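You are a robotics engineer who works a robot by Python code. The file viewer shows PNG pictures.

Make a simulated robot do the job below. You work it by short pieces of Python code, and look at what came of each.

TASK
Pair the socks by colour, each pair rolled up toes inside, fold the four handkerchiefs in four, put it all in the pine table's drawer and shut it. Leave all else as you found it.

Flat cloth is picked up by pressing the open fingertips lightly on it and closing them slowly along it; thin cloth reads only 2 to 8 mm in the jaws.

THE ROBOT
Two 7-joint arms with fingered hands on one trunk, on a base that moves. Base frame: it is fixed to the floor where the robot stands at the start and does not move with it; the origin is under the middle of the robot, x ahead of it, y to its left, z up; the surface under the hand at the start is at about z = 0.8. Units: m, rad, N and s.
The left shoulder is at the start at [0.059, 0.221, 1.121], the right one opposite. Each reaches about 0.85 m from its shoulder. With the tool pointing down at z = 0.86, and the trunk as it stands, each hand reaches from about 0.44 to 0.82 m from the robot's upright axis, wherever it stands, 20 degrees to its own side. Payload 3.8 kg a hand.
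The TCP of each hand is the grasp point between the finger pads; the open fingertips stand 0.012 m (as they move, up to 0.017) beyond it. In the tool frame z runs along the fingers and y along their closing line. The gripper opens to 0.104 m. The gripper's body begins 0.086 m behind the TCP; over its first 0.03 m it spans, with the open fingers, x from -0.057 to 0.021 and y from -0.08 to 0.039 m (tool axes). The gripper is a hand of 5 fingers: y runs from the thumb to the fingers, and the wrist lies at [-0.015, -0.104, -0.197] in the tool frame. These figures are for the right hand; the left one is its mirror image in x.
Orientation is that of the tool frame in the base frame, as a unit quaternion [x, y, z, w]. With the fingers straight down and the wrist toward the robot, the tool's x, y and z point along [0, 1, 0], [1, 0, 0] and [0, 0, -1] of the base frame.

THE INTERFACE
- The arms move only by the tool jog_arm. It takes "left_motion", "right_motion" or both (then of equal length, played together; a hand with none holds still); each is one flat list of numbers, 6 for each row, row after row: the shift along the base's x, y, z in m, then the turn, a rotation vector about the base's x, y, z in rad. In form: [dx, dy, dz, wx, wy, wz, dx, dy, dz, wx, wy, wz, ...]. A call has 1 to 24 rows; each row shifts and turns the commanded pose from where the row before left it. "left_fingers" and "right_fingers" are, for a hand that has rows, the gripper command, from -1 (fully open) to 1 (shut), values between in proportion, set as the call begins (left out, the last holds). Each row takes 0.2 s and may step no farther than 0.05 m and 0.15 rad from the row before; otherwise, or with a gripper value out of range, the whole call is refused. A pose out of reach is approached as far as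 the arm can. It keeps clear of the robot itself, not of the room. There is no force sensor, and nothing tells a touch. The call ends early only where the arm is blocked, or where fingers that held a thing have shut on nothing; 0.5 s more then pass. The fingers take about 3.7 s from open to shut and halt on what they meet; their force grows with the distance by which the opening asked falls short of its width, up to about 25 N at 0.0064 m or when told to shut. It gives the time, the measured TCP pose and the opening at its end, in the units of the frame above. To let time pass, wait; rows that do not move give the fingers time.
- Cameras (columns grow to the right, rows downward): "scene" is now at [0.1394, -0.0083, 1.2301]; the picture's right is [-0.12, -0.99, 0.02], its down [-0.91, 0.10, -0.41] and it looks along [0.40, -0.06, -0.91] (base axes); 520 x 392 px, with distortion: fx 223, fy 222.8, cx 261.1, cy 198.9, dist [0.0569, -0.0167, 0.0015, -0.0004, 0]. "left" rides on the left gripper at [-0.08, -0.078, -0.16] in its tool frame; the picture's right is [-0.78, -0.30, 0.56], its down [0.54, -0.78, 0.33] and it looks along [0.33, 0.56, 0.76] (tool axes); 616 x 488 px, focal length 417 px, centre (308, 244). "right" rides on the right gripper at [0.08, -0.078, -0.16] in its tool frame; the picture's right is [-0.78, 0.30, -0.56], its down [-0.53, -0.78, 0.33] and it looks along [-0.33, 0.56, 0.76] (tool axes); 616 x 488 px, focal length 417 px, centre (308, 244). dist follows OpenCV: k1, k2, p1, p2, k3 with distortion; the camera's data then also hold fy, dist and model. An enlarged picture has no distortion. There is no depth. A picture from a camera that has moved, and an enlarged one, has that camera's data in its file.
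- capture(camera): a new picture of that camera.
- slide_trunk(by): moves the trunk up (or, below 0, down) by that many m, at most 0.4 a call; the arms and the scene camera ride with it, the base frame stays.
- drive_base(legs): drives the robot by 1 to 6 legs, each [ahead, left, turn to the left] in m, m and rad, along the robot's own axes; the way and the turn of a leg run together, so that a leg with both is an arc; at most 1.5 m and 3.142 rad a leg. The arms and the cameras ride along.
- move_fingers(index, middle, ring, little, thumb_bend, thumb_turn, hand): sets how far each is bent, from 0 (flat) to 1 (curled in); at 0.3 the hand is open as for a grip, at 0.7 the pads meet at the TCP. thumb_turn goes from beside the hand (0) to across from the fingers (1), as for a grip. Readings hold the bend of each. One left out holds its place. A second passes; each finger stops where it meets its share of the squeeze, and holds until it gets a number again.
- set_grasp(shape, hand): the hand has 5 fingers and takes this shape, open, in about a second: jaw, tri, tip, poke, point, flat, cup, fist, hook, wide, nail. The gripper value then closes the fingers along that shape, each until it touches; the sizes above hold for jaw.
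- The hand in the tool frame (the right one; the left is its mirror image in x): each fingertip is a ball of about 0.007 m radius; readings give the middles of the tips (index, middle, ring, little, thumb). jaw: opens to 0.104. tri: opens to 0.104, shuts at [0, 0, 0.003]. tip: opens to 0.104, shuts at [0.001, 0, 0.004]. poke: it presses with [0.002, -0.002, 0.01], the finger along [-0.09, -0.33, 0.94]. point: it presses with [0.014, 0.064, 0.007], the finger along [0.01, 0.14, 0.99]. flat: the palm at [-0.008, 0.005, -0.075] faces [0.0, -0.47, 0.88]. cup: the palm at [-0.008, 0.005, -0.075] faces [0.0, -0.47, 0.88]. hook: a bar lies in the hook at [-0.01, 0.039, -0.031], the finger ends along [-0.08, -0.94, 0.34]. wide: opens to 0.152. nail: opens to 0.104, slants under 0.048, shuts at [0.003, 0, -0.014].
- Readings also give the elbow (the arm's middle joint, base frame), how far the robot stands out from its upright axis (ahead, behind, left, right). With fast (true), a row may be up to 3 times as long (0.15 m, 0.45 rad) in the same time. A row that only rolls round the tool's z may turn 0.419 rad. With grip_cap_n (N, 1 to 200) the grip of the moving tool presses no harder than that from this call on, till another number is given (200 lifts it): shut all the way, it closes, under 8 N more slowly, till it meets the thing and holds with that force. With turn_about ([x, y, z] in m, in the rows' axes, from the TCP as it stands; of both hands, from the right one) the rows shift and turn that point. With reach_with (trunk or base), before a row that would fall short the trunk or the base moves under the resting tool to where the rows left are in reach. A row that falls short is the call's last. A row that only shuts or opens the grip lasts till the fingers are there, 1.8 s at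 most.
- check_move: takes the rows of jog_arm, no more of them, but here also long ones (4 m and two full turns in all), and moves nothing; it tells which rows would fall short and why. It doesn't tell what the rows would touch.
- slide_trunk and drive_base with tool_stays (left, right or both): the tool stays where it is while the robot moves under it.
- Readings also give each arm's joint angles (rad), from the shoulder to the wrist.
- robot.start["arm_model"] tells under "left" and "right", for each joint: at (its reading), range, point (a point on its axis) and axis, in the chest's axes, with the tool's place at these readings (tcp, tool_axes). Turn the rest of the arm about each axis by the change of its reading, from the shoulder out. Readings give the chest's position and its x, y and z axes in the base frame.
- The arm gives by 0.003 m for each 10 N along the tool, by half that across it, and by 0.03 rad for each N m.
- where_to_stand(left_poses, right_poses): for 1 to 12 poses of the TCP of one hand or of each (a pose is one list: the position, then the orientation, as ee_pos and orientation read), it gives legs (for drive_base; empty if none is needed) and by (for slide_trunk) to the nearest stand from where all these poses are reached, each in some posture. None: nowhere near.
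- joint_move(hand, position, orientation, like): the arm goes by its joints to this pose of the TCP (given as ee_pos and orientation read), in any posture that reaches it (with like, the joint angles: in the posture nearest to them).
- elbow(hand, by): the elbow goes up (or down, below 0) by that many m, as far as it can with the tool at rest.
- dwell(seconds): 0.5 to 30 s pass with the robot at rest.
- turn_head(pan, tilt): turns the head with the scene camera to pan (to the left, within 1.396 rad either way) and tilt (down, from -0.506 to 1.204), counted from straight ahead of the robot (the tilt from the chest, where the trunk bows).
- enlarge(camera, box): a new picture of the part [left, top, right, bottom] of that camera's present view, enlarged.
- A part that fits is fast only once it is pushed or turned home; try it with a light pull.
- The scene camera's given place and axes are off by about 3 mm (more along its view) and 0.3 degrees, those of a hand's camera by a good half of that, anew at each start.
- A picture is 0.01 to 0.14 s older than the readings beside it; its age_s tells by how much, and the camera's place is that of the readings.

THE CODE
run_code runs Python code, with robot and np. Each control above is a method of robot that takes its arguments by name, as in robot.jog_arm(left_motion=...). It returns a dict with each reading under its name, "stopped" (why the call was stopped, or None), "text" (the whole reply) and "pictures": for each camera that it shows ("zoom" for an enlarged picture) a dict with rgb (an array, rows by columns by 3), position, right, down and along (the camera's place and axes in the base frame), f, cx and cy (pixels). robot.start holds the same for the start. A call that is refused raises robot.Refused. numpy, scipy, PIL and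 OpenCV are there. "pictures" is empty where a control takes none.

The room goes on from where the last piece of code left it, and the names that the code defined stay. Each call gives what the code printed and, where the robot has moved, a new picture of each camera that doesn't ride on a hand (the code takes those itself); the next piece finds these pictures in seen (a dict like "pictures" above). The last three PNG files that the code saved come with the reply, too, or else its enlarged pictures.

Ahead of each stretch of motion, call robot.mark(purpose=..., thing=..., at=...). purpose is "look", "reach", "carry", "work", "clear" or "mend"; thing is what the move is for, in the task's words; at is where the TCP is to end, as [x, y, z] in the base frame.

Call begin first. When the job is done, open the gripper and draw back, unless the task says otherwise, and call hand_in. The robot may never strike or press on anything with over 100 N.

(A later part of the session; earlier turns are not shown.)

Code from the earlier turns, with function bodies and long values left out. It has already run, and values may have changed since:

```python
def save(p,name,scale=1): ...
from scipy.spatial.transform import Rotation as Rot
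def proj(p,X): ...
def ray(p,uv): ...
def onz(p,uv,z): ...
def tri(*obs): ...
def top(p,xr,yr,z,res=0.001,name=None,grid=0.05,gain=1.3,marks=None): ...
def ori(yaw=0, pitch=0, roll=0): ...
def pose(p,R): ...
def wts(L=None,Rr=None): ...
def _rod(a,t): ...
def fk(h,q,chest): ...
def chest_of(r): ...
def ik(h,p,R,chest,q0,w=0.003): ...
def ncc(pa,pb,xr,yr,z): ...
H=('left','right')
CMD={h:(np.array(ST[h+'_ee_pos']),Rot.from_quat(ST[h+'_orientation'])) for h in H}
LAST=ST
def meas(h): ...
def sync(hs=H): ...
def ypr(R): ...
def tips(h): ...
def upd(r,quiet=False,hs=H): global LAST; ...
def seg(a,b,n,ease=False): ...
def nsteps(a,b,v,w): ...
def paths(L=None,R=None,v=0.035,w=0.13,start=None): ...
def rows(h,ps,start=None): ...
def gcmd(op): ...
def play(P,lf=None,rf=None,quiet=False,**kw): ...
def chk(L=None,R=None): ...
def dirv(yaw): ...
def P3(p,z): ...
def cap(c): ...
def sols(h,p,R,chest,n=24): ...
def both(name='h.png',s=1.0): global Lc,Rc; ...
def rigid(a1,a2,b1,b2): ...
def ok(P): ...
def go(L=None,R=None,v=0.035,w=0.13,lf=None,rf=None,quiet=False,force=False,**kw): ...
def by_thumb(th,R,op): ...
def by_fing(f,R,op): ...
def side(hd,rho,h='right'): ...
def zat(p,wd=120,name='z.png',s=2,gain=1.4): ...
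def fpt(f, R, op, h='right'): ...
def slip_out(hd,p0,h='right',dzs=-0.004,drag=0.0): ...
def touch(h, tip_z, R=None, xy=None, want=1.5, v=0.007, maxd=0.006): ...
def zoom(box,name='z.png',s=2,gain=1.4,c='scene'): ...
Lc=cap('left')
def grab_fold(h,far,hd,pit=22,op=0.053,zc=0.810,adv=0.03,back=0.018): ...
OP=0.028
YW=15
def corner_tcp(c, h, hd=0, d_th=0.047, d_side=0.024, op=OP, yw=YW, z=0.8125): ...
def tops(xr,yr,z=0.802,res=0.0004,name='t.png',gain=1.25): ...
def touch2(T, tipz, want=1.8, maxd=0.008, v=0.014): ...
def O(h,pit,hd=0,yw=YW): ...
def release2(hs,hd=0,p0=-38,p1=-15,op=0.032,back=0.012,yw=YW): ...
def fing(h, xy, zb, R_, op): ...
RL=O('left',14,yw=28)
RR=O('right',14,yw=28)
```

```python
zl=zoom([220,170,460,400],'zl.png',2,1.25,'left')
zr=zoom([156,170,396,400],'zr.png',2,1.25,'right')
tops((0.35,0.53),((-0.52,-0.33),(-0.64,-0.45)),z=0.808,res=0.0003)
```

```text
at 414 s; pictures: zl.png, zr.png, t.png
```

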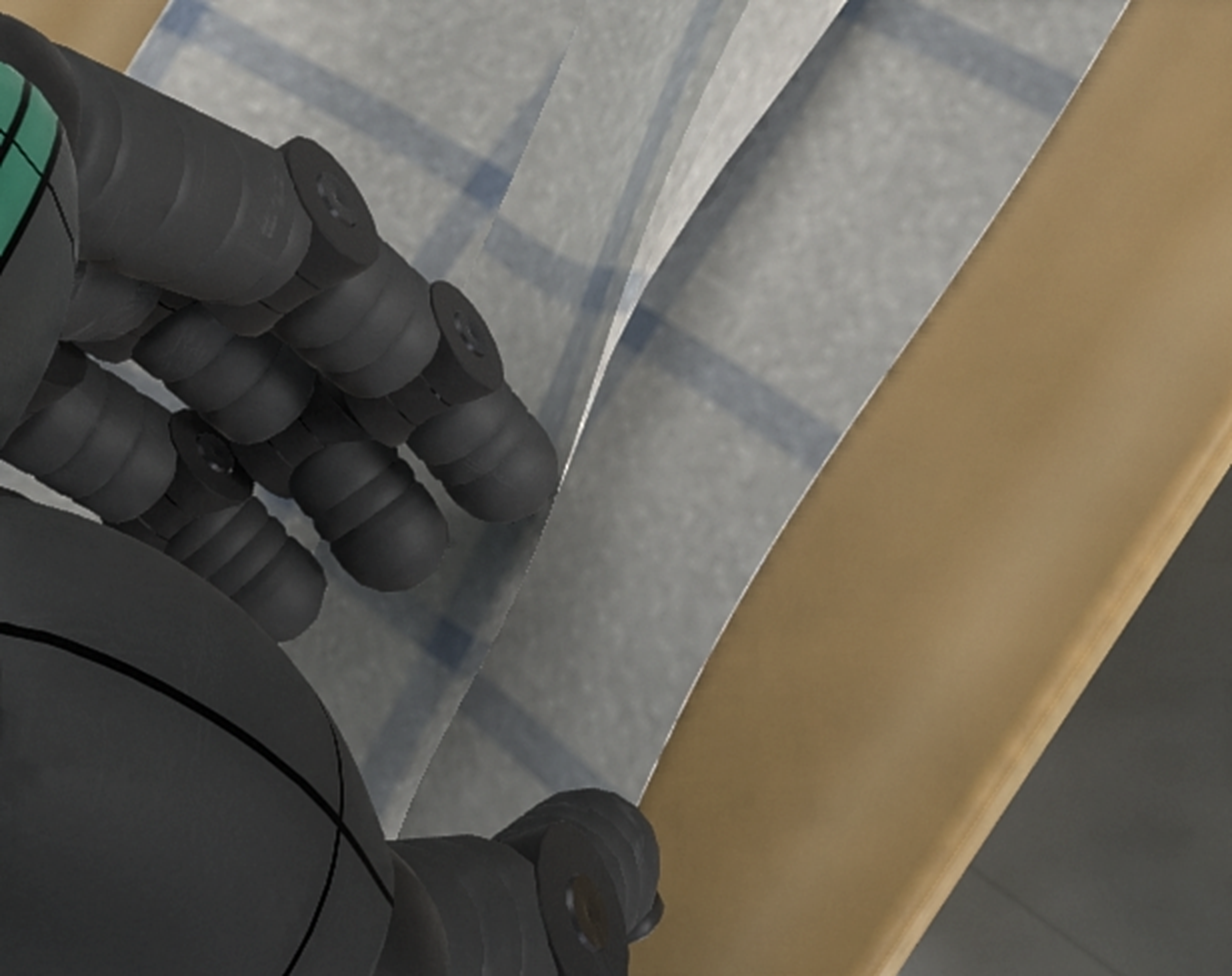

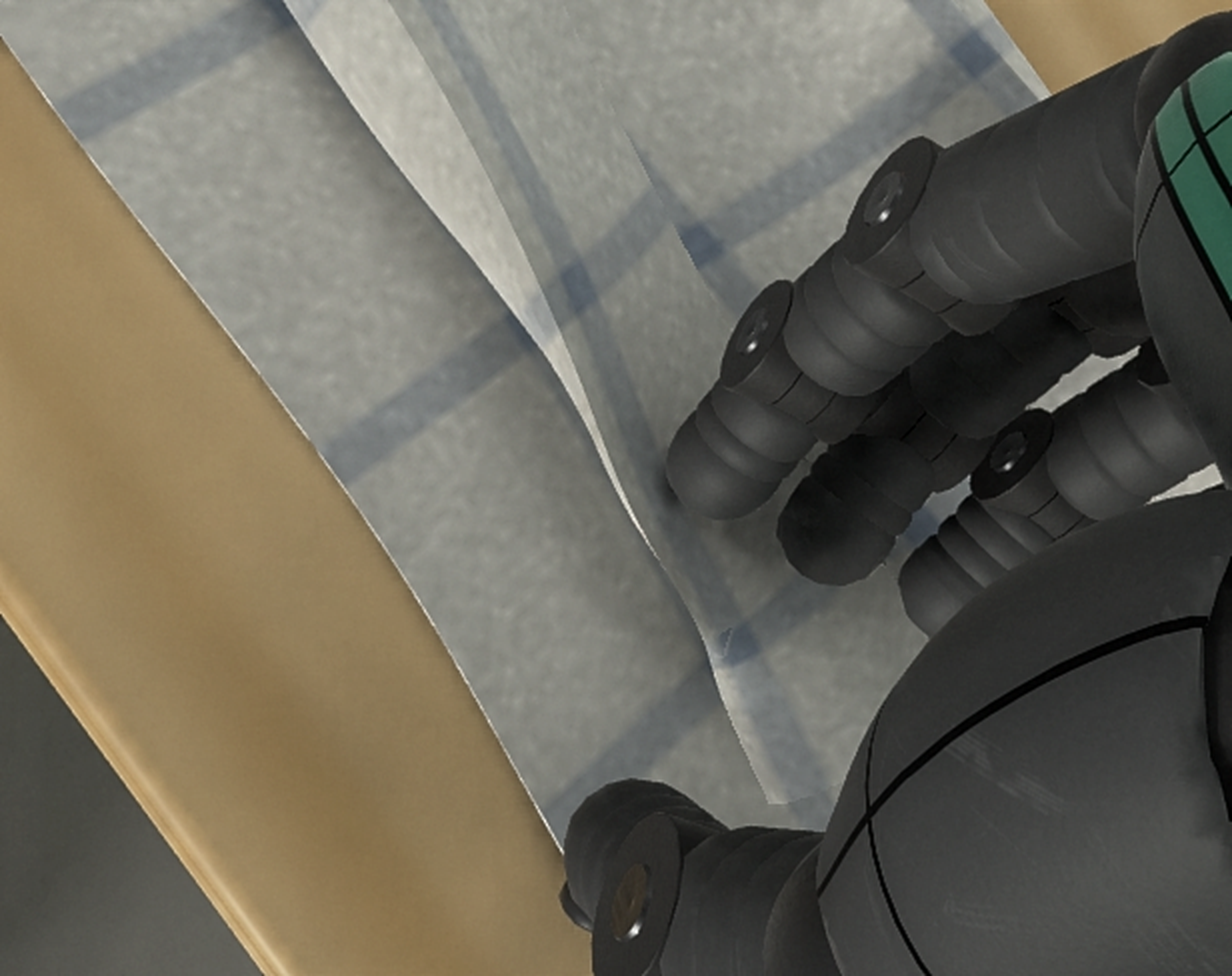

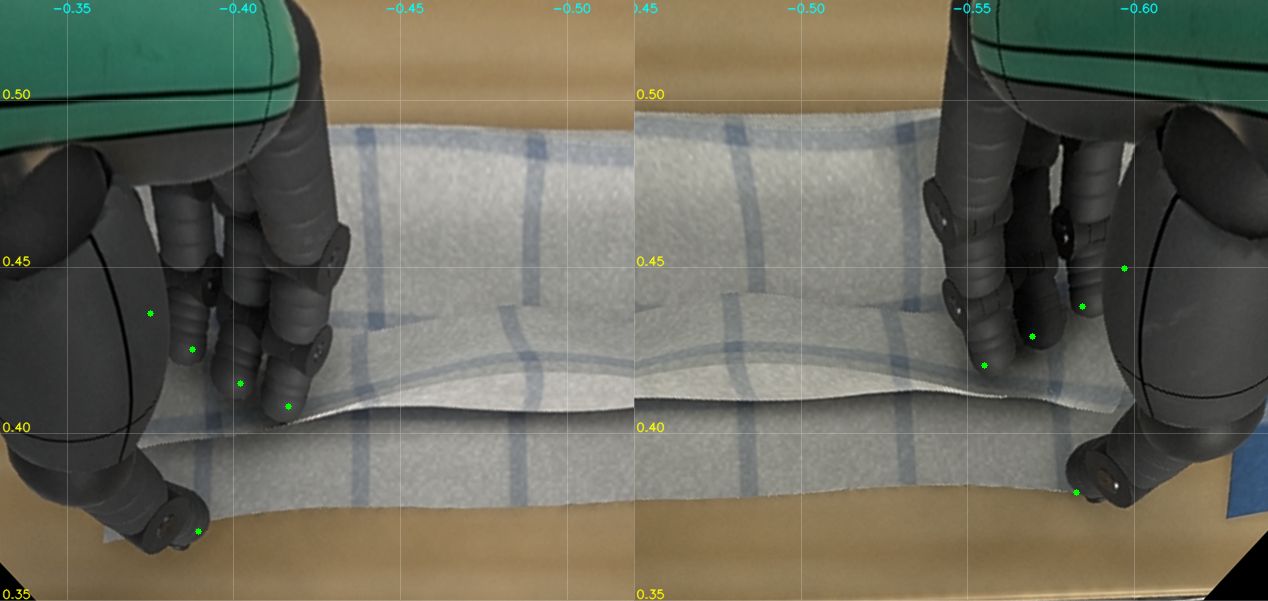

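```python
YW=6
pl,Rl=corner_tcp((0.492,-0.361),'left',0,d_th=0.031,d_side=0.023,yw=YW); pr,Rr=corner_tcp((0.498,-0.607),'right',0,d_th=0.031,d_side=0.023,yw=YW); print(pl,pr)
robot.mark(purpose='mend',thing='white handkerchief',at=[float(x) for x in pl])
go(L=[(CMD['left'][0]+[0.01,0,0.025],CMD['left'][1]),(P3(pl,0.845),Rl)],R=[(CMD['right'][0]+[0.01,0,0.025],CMD['right'][1]),(P3(pr,0.848),Rr)],v=0.03,lf=gcmd(OP),rf=gcmd(OP))
both()
tops((0.38,0.56),((-0.52,-0.33),(-0.64,-0.45)),z=0.806,res=0.0003)
```

```text
[ 0.4819 -0.3862  0.8155] [ 0.4879 -0.5818  0.8155]
L [ 0.4817 -0.3855  0.8451] ypr [-6.2  0.2 -0.2] err mm [-0.2  0.7  0.1] op 0.0293 tipz [0.8358 0.834  0.8368 0.8498 0.8348]
R [ 0.4873 -0.5804  0.8486] ypr [ 6.2  0.1 -0.1] err mm [-0.6  1.4  0.6] op 0.0293 tipz [0.8377 0.8391 0.8419 0.8546 0.8388]
t 415.4 base [-0.0817, -0.4753, -0.002] chest [-0.0622, -0.4743, 1.1247]
at 415 s; pictures: scene, h.png, t.png
```

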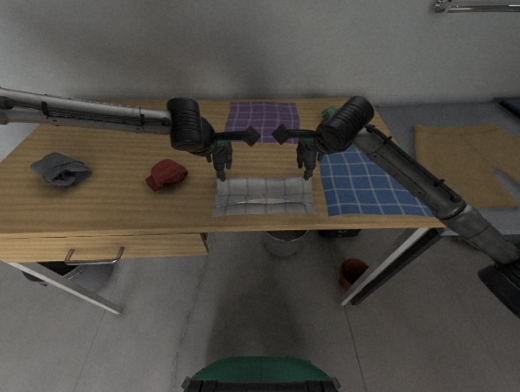

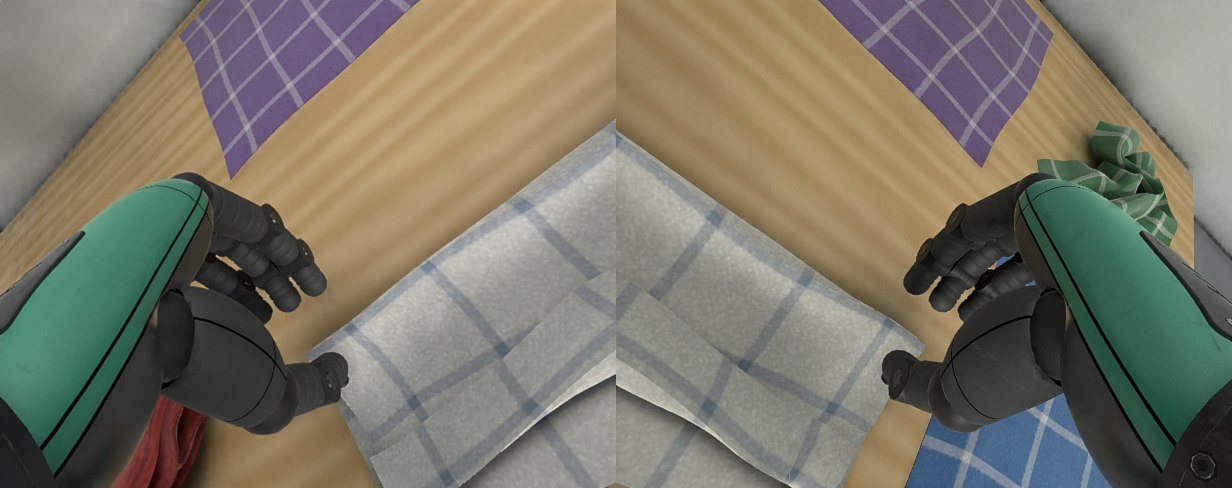

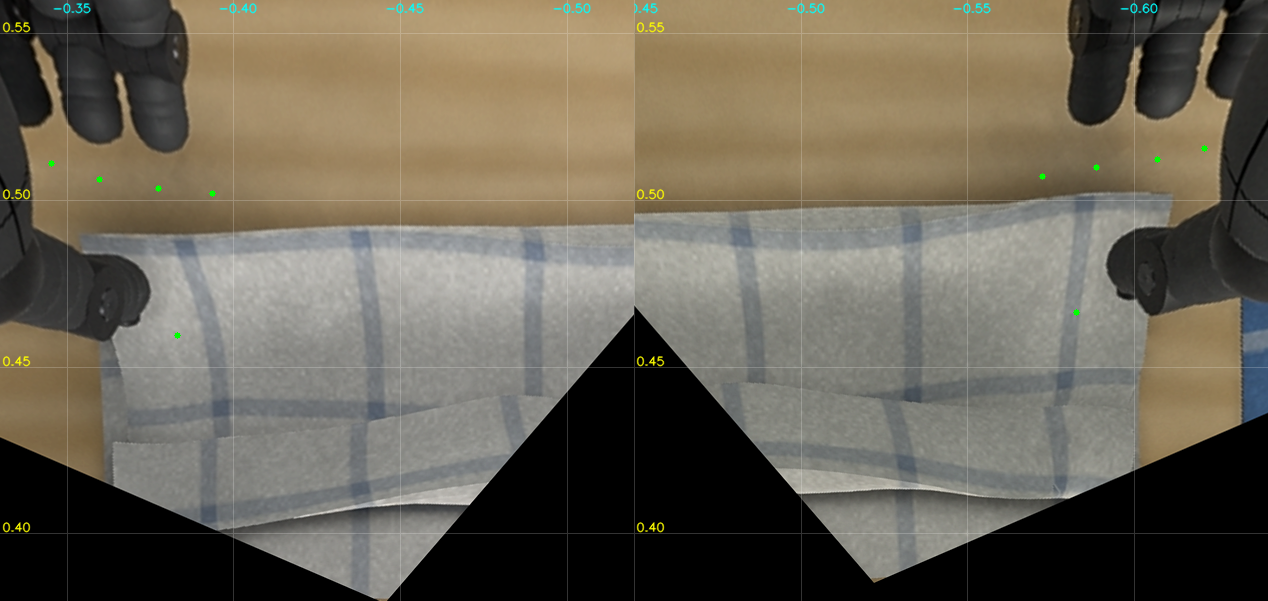

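```python
touch2({'left':(pl+[-0.002,0.001,0],Rl),'right':(pr+[0.0,-0.001,0],Rr)},{'left':0.7988,'right':0.8028},want=1.6)
play({h:[CMD[h]]*6 for h in H},lf=1,rf=1)
both('h0.png')
yl=CMD['left'][0][1]+0.001; yr=CMD['right'][0][1]-0.002
go(L=[((0.478,yl,0.84),O('left',0,yw=YW)),((0.45,yl,0.905),O('left',0,yw=YW)),((0.41,yl,0.945),O('left',0,yw=YW))],
   R=[((0.484,yr,0.844),O('right',0,yw=YW)),((0.453,yr,0.908),O('right',0,yw=YW)),((0.412,yr,0.948),O('right',0,yw=YW))],v=0.022)
z=zoom([180,120,360,256],'z.png',2,1.4)
both()
```

```text
left give 1.7 cmd z 0.8098 tipz [0.8022 0.8004 0.8031 0.8162 0.8013]
right give 2.1 cmd z 0.8137 tipz [0.8048 0.8062 0.809  0.8217 0.8061]
L [ 0.4797 -0.3845  0.8118] ypr [-6.3 -0.1 -0.2] err mm [-0.2  0.7  2. ] op 0.0 tipz [0.801  0.8003 0.804  0.8161 0.8014]
R [ 0.4871 -0.5809  0.8174] ypr [ 6.3 -0.1  0.2] err mm [-0.8  1.9  3.7] op 0.0 tipz [0.8051 0.8073 0.8102 0.8227 0.8084]
t 419.6 base [-0.0817, -0.4752, -0.002] chest [-0.0634, -0.4741, 1.1253]
L [ 0.409  -0.3833  0.9449] ypr [-6.2 -0.1 -0.1] err mm [-1.   0.9 -0.1] op 0.0 tipz [0.9341 0.9334 0.9372 0.9493 0.9345]
R [ 0.4105 -0.5836  0.9489] ypr [ 6.2 -0.2 -0.1] err mm [-1.5  1.2  0.9] op 0.0 tipz [0.9366 0.938  0.9418 0.9545 0.9399]
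t 421.8 base [-0.0817, -0.4753, -0.002] chest [-0.063, -0.4742, 1.1255]
at 423 s; pictures: scene, h0.png, z.png, h.png
```

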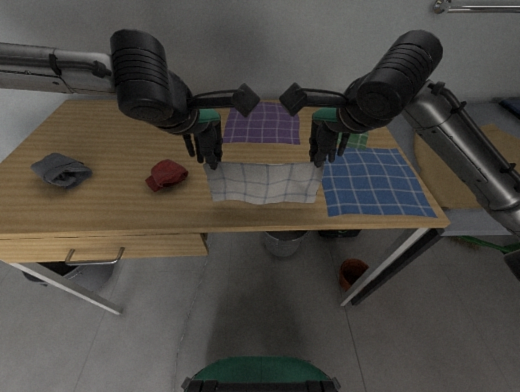

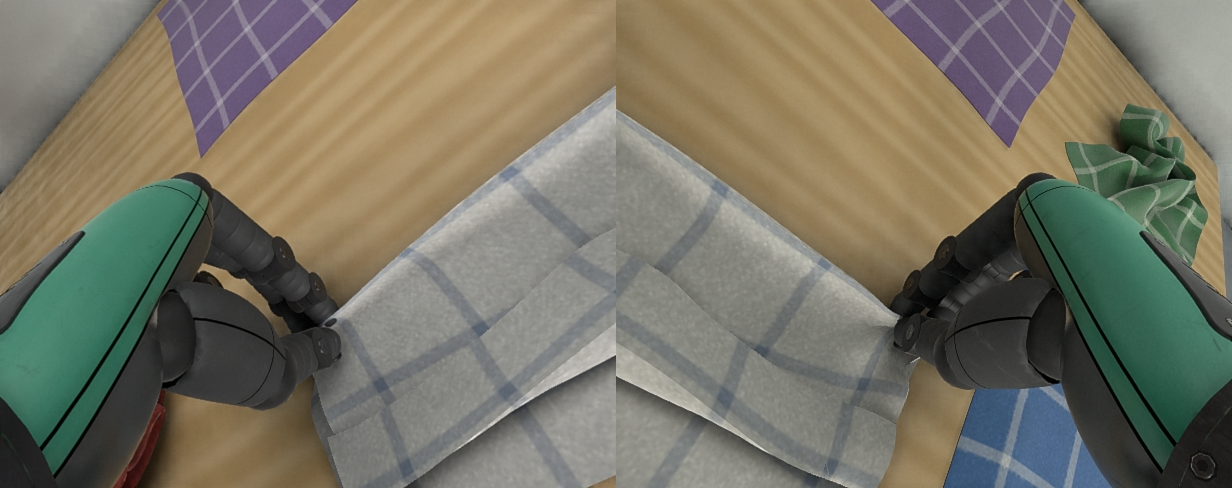

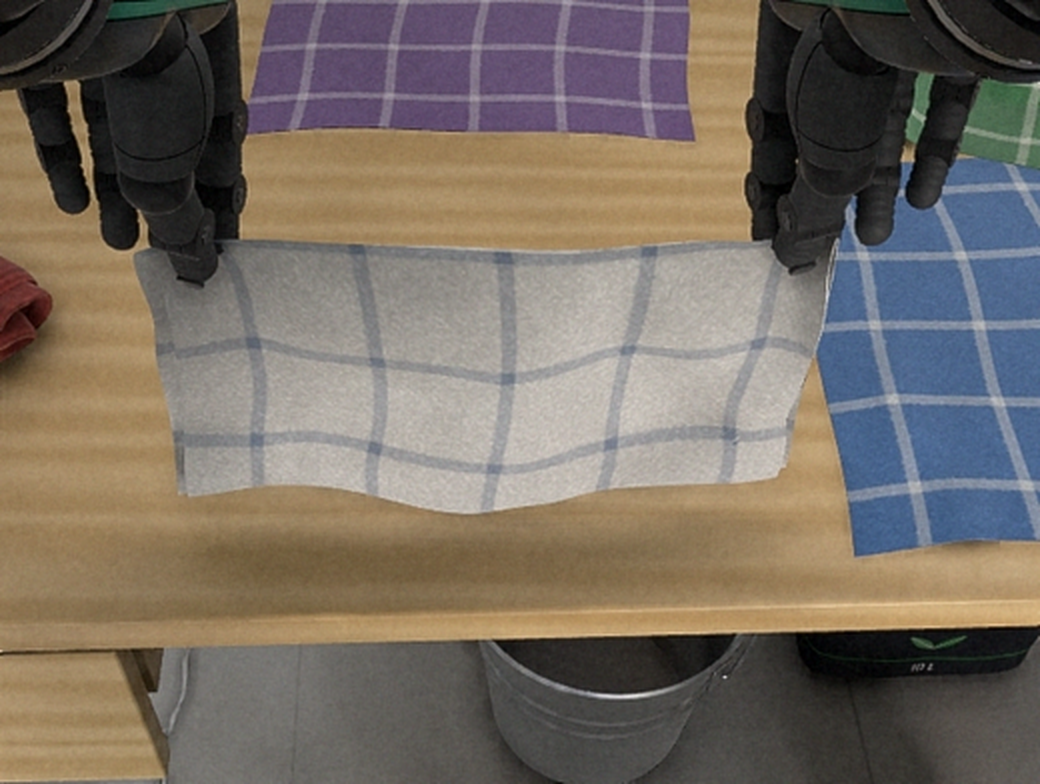

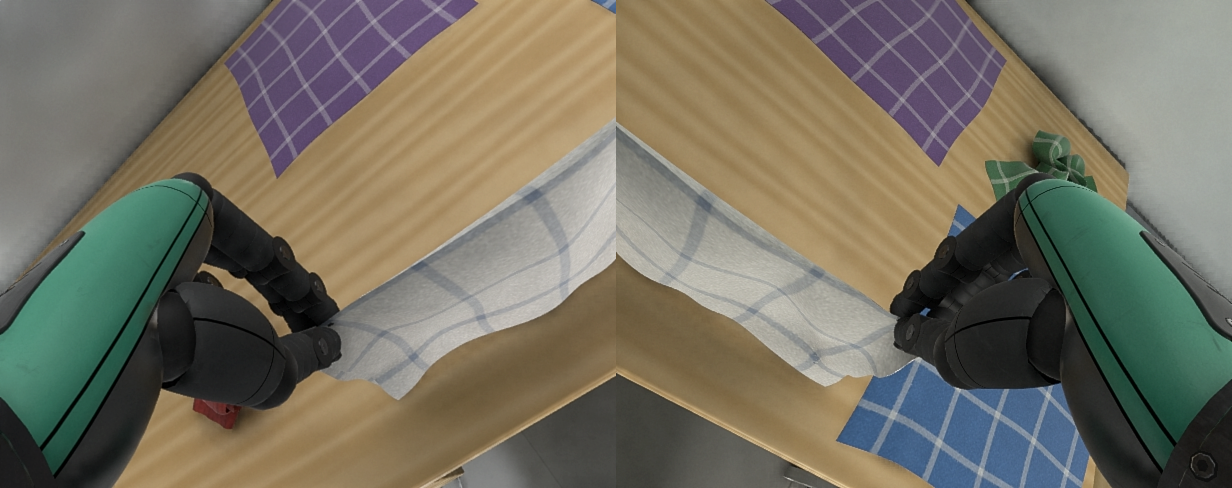

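```python
def lay2(x0,yl,yr,hd=0,zl=0.8005,zr=0.8045,Lh=0.125,look=True):
    # hanging fold edge in both hands; edges touch at x0, fold ends ~0.135 further
    prof=[(0.006,Lh+0.002,0),(0.035,Lh-0.008,2),(0.085,0.066,6),(0.122,0.028,10),(0.132,0.017,12)]
    go(L=[((x0+a,yl,zl+b),O('left',c,yw=YW)) for a,b,c in prof],R=[((x0+a,yr,zr+b),O('right',c,yw=YW)) for a,b,c in prof],v=0.016)
def let_go(hs,op=0.03,up=0.006,fw=None):
    P={h:[(CMD[h][0]+[0,0,up*s_]+(0 if fw is None else fw*s_),CMD[h][1]) for s_ in (0.1,0.3,0.55,0.8,1.0)] for h in hs}
    return play(P,**{h[0]+'f':gcmd(op) for h in hs})
robot.mark(purpose='work',thing='white handkerchief',at=[0.542,float(yl),0.818])
lay2(0.41,yl,yr)
both('h0.png')
let_go(H)
go(L=[(CMD['left'][0]+[0,0,0.035],CMD['left'][1])],R=[(CMD['right'][0]+[0,0,0.035],CMD['right'][1])],v=0.025,quiet=True)
z=zoom([180,120,360,256],'z.png',2,1.4)
both()
```

```text
L [ 0.5421 -0.384   0.8163] ypr [-6.3 12.  -1.4] err mm [ 0.1  0.2 -1.2] op 0.0 tipz [0.8051 0.8043 0.8081 0.8192 0.8081]
R [ 0.5423 -0.5833  0.8218] ypr [ 6.3 12.1  1.3] err mm [0.3 1.5 0.3] op 0.0 tipz [0.8086 0.81   0.8141 0.8256 0.8139]
t 426.1 base [-0.0816, -0.4753, -0.002] chest [-0.0619, -0.4745, 1.1259]
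L [ 0.5424 -0.3832  0.8227] ypr [-6.3 12.  -1.4] err mm [ 0.4  1.  -0.8] op 0.0278 tipz [0.8072 0.8066 0.8103 0.8218 0.8171]
R [ 0.5423 -0.5842  0.8276] ypr [ 6.3 11.9  1.2] err mm [0.3 0.6 0.1] op 0.0331 tipz [0.8133 0.8116 0.8149 0.8259 0.8242]
t 428.5 base [-0.0817, -0.4753, -0.002] chest [-0.0624, -0.4744, 1.1259]
at 429 s; pictures: scene, h0.png, z.png, h.png
```

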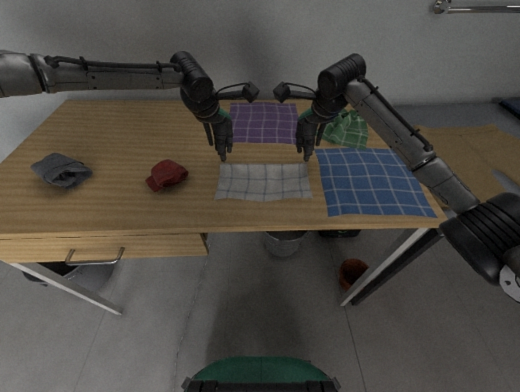

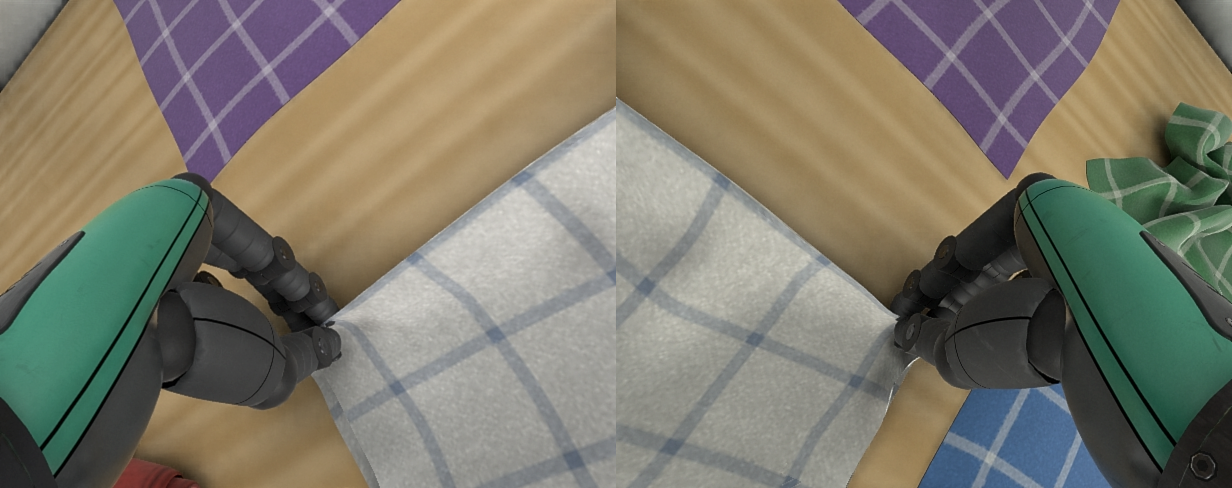

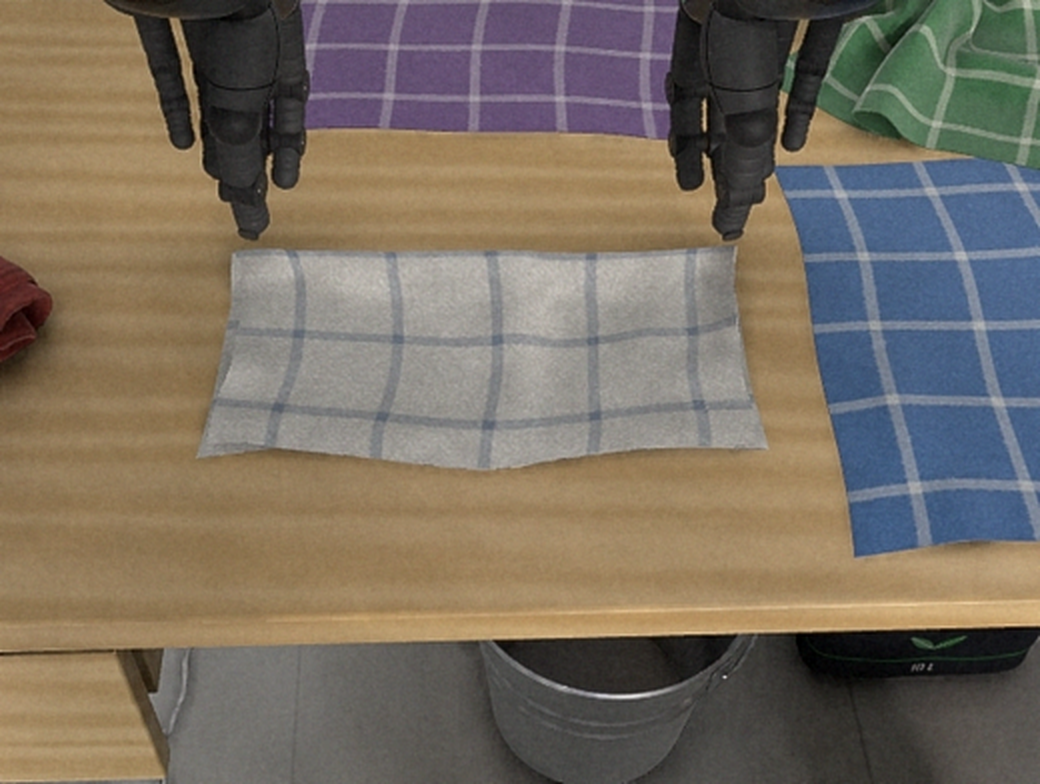

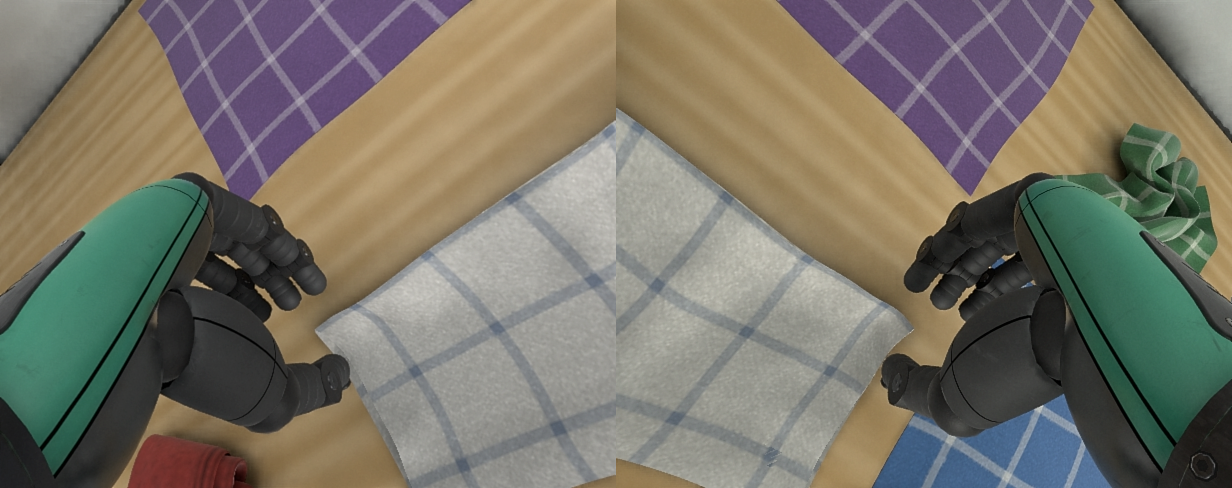

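```python
top(z,(0.38,0.60),(-0.64,-0.34),0.805,0.0004,'t0.png',gain=1.4)
robot.mark(purpose='reach',thing='white handkerchief',at=[0.488,-0.487,0.812])
go(L=[((0.52,-0.42,0.875),ori(-45)),((0.488,-0.487,0.85),ori(-90))],R=[((0.53,-0.64,0.885),ori(8,4)),((0.51,-0.70,0.89),ori(10))],v=0.04,w=0.15,lf=gcmd(0.03))
both()
top(Lc,(0.40,0.58),(-0.62,-0.40),0.805,0.0003,'t.png',gain=1.25,marks=[t[:2] for t in tips('left')]+[meas('left')[0][:2]])
```

```text
L [ 0.4882 -0.4869  0.8497] ypr [-90.1  -0.1   0.2] err mm [ 0.2  0.1 -0.3] op 0.0278 tipz [0.8385 0.8385 0.8429 0.8553 0.8392]
R [ 0.5099 -0.699   0.8905] ypr [10.   0.  -0.3] err mm [-0.1  1.   0.5] op 0.0331 tipz [0.8807 0.8794 0.8834 0.8952 0.8821]
t 431.9 base [-0.0816, -0.4753, -0.002] chest [-0.0622, -0.4748, 1.1251]
at 432 s; pictures: scene, t0.png, h.png, t.png
```

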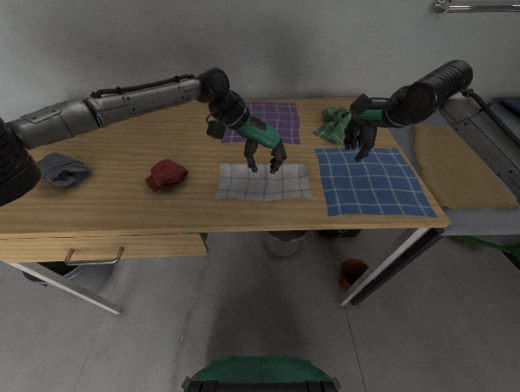

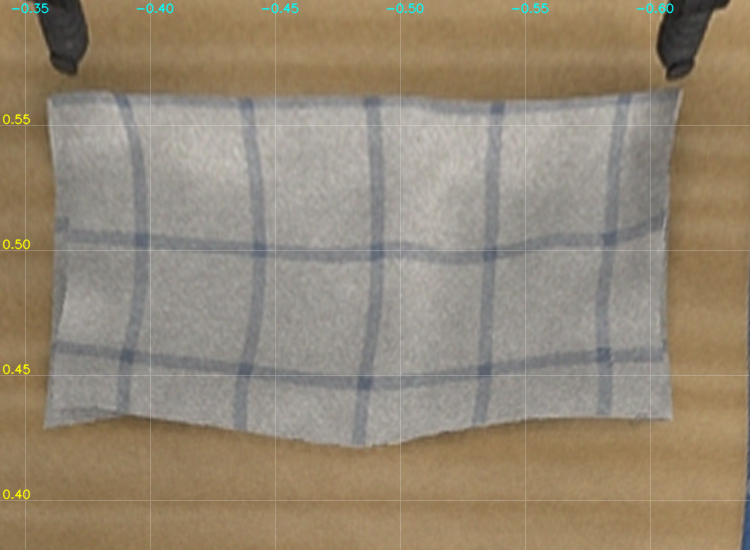

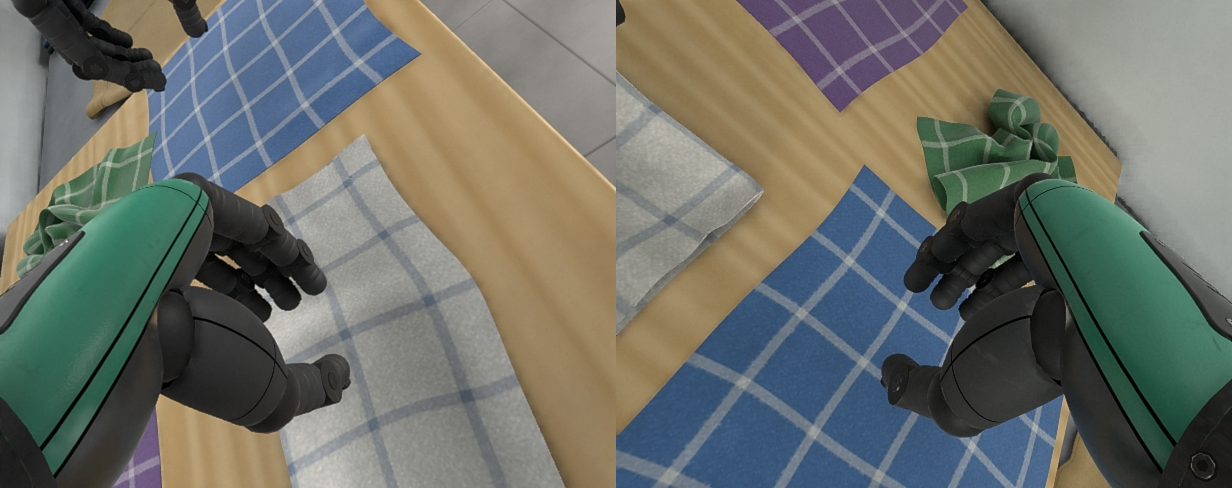

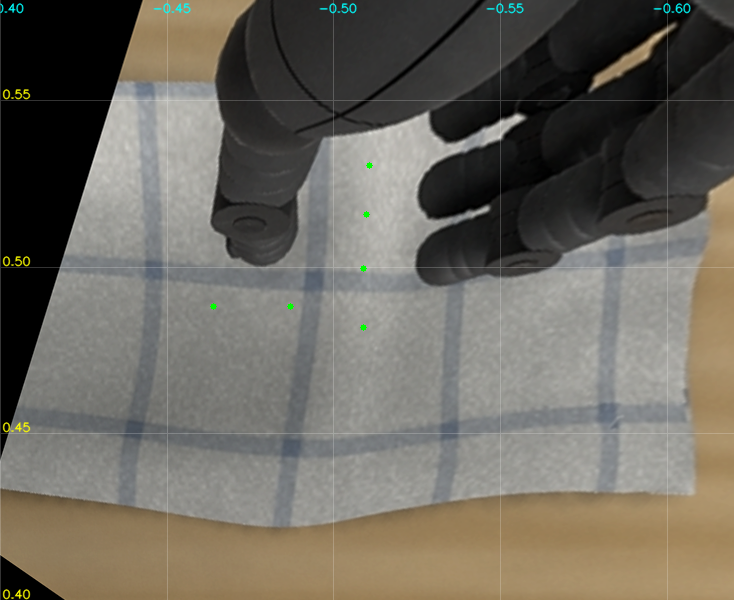

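```python
touch2({'left':((0.492,-0.4875),ori(-90))},{'left':0.7992},want=1.8)
robot.mark(purpose='work',thing='white handkerchief',at=[0.49,-0.487,0.95])
play({'left':[CMD['left']]*6},lf=1)
both('h0.png')
go(L=[((0.492,-0.4875,0.85),ori(-90)),((0.485,-0.485,0.95),ori(-90))],v=[0.015,0.025])
z=zoom([190,110,340,223],'z.png',2,1.4)
both()
```

```text
left give 1.7 cmd z 0.8105 tipz [0.801  0.801  0.8054 0.8178 0.8017]
L [ 0.4923 -0.4878  0.8136] ypr [-90.   -0.2   0.2] err mm [ 0.3 -0.3  3.1] op 0.0 tipz [0.8035 0.8009 0.8064 0.8188 0.8024]
t 435.8 base [-0.0817, -0.4753, -0.002] chest [-0.0632, -0.4744, 1.1259]
L [ 0.4852 -0.4844  0.9493] ypr [-89.9  -0.    0.2] err mm [ 0.2  0.6 -0.7] op 0.0 tipz [0.9392 0.9365 0.9421 0.9545 0.9381]
t 437.8 base [-0.0817, -0.4753, -0.002] chest [-0.0622, -0.4743, 1.1246]
at 439 s; pictures: scene, h0.png, z.png, h.png
```

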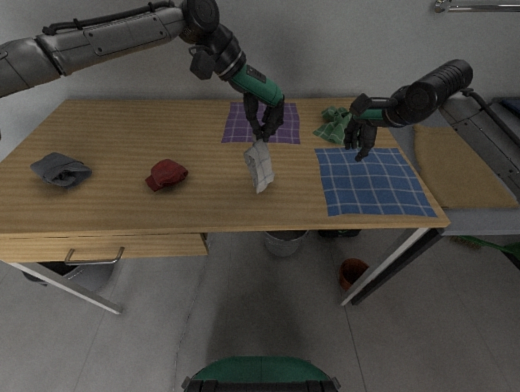

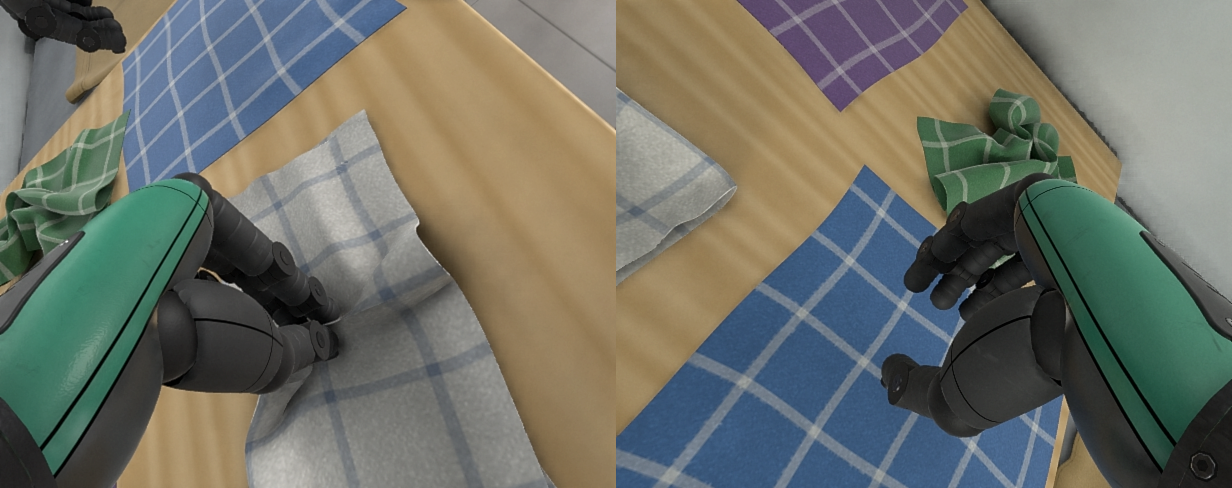

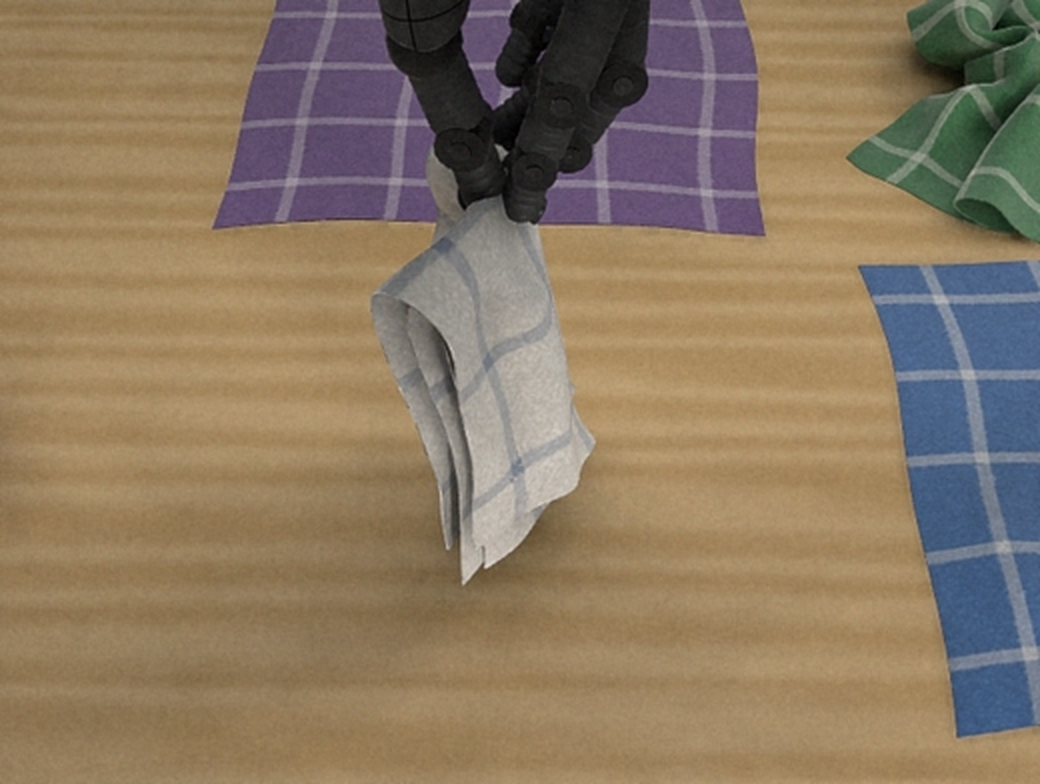

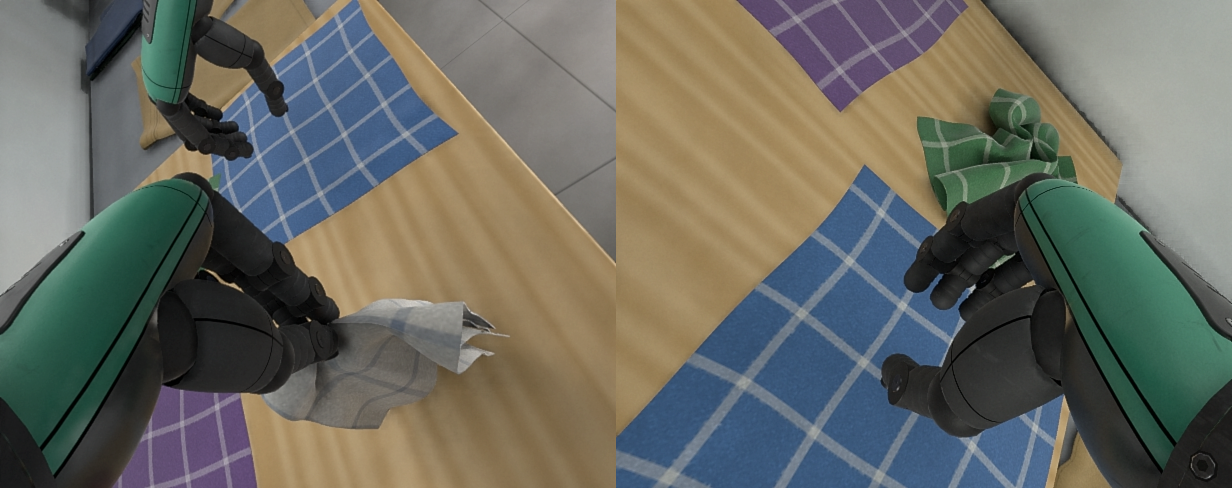

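```python
def lay_prof(start,hd,z0,Lh=0.127,yaw=None,pe=12):
    prof=[(0.0,Lh+0.012,0),(0.012,Lh,0),(0.04,Lh-0.012,2),(0.09,0.064,6),(0.126,0.028,pe-2),(0.137,0.017,pe)]
    yaw=hd if yaw is None else yaw
    return [(P3(start,z0+b)+a*dirv(hd),Rot.from_rotvec(dirv(hd+90)*np.radians(c))*ori(yaw)) for a,b,c in prof]
Lp=lay_prof((0.368,-0.405),0,0.8005,yaw=0)
robot.mark(purpose='work',thing='white handkerchief',at=[0.505,-0.405,0.818])
go(L=[((0.42,-0.44,0.955),ori(-45))]+Lp[:1],v=0.03,w=0.15,quiet=True)
z=zoom([160,110,310,223],'z0.png',2,1.4)
go(L=Lp[1:],v=0.016)
z=zoom([170,130,310,236],'z.png',2,1.4)
both()
```

```text
L [ 0.5056 -0.4045  0.8167] ypr [ 0.  11.9  0. ] err mm [ 0.6  0.5 -0.8] op 0.0 tipz [0.8039 0.8033 0.8094 0.8209 0.8073]
t 446.8 base [-0.0817, -0.4753, -0.002] chest [-0.0626, -0.4746, 1.1259]
at 447 s; pictures: scene, z0.png, z.png, h.png
```

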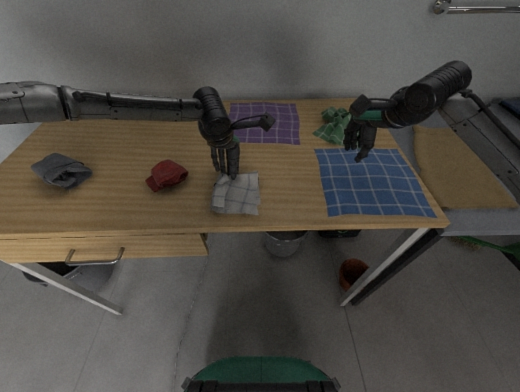

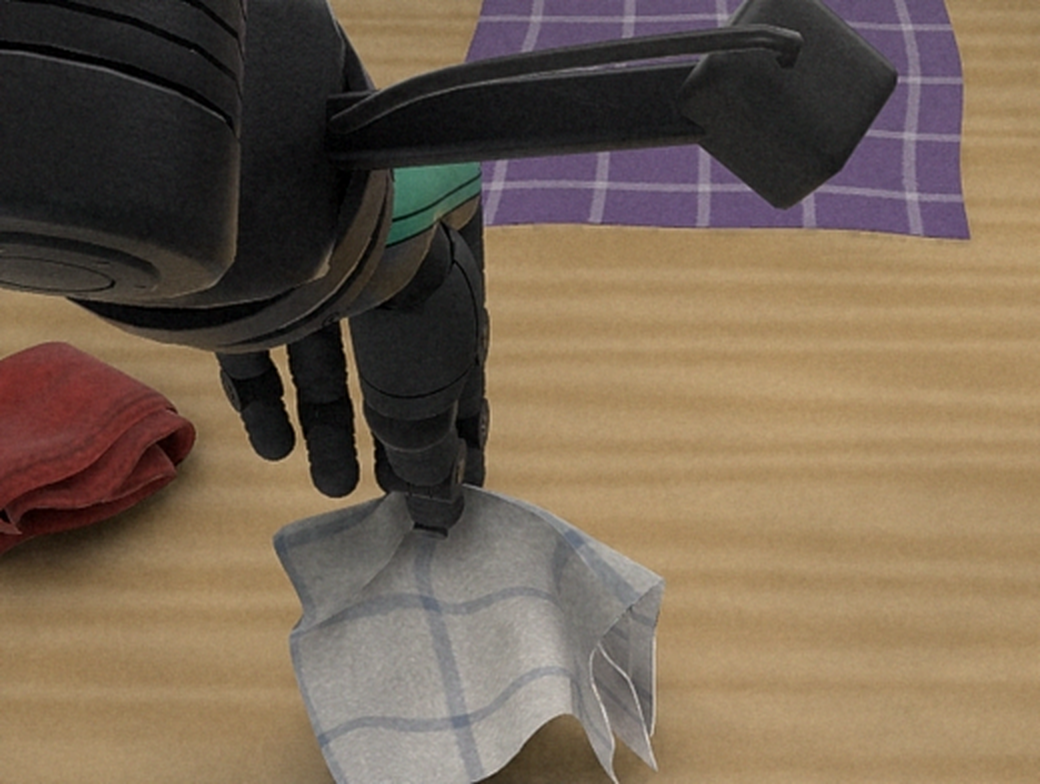

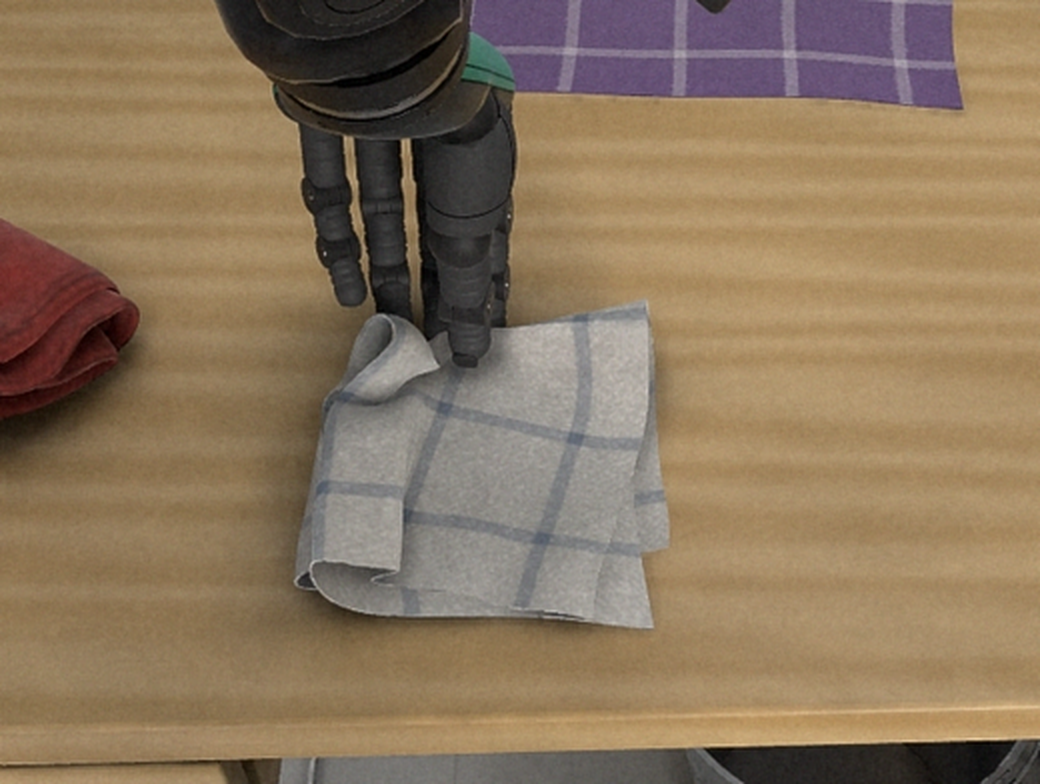

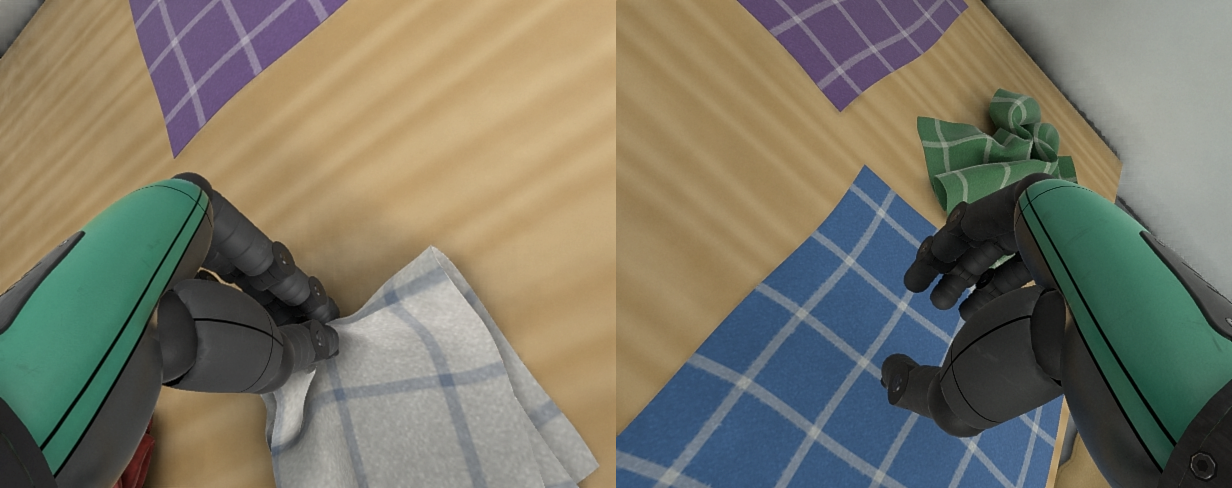

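```python
robot.mark(purpose='clear',thing='white handkerchief',at=[0.515,-0.39,0.87])
let_go(['left'],op=0.03)
go(L=[(CMD['left'][0]+[0.004,0.004,0.03],ori(0,8)),((0.515,-0.385,0.875),ori(-8,4))],v=0.025,quiet=True)
z=zoom([190,150,290,225],'z.png',2,1.4)
both()
top(z,(0.34,0.56),(-0.52,-0.30),0.807,0.0003,'t.png',gain=1.4)
```

```text
L [ 0.5047 -0.4047  0.8224] ypr [ 0.1 12.   0. ] err mm [-0.3  0.3 -1.1] op 0.0302 tipz [0.8061 0.8073 0.8103 0.8217 0.8175]
t 449.3 base [-0.0817, -0.4753, -0.002] chest [-0.0626, -0.4746, 1.1259]
at 451 s; pictures: scene, z.png, h.png, t.png
```

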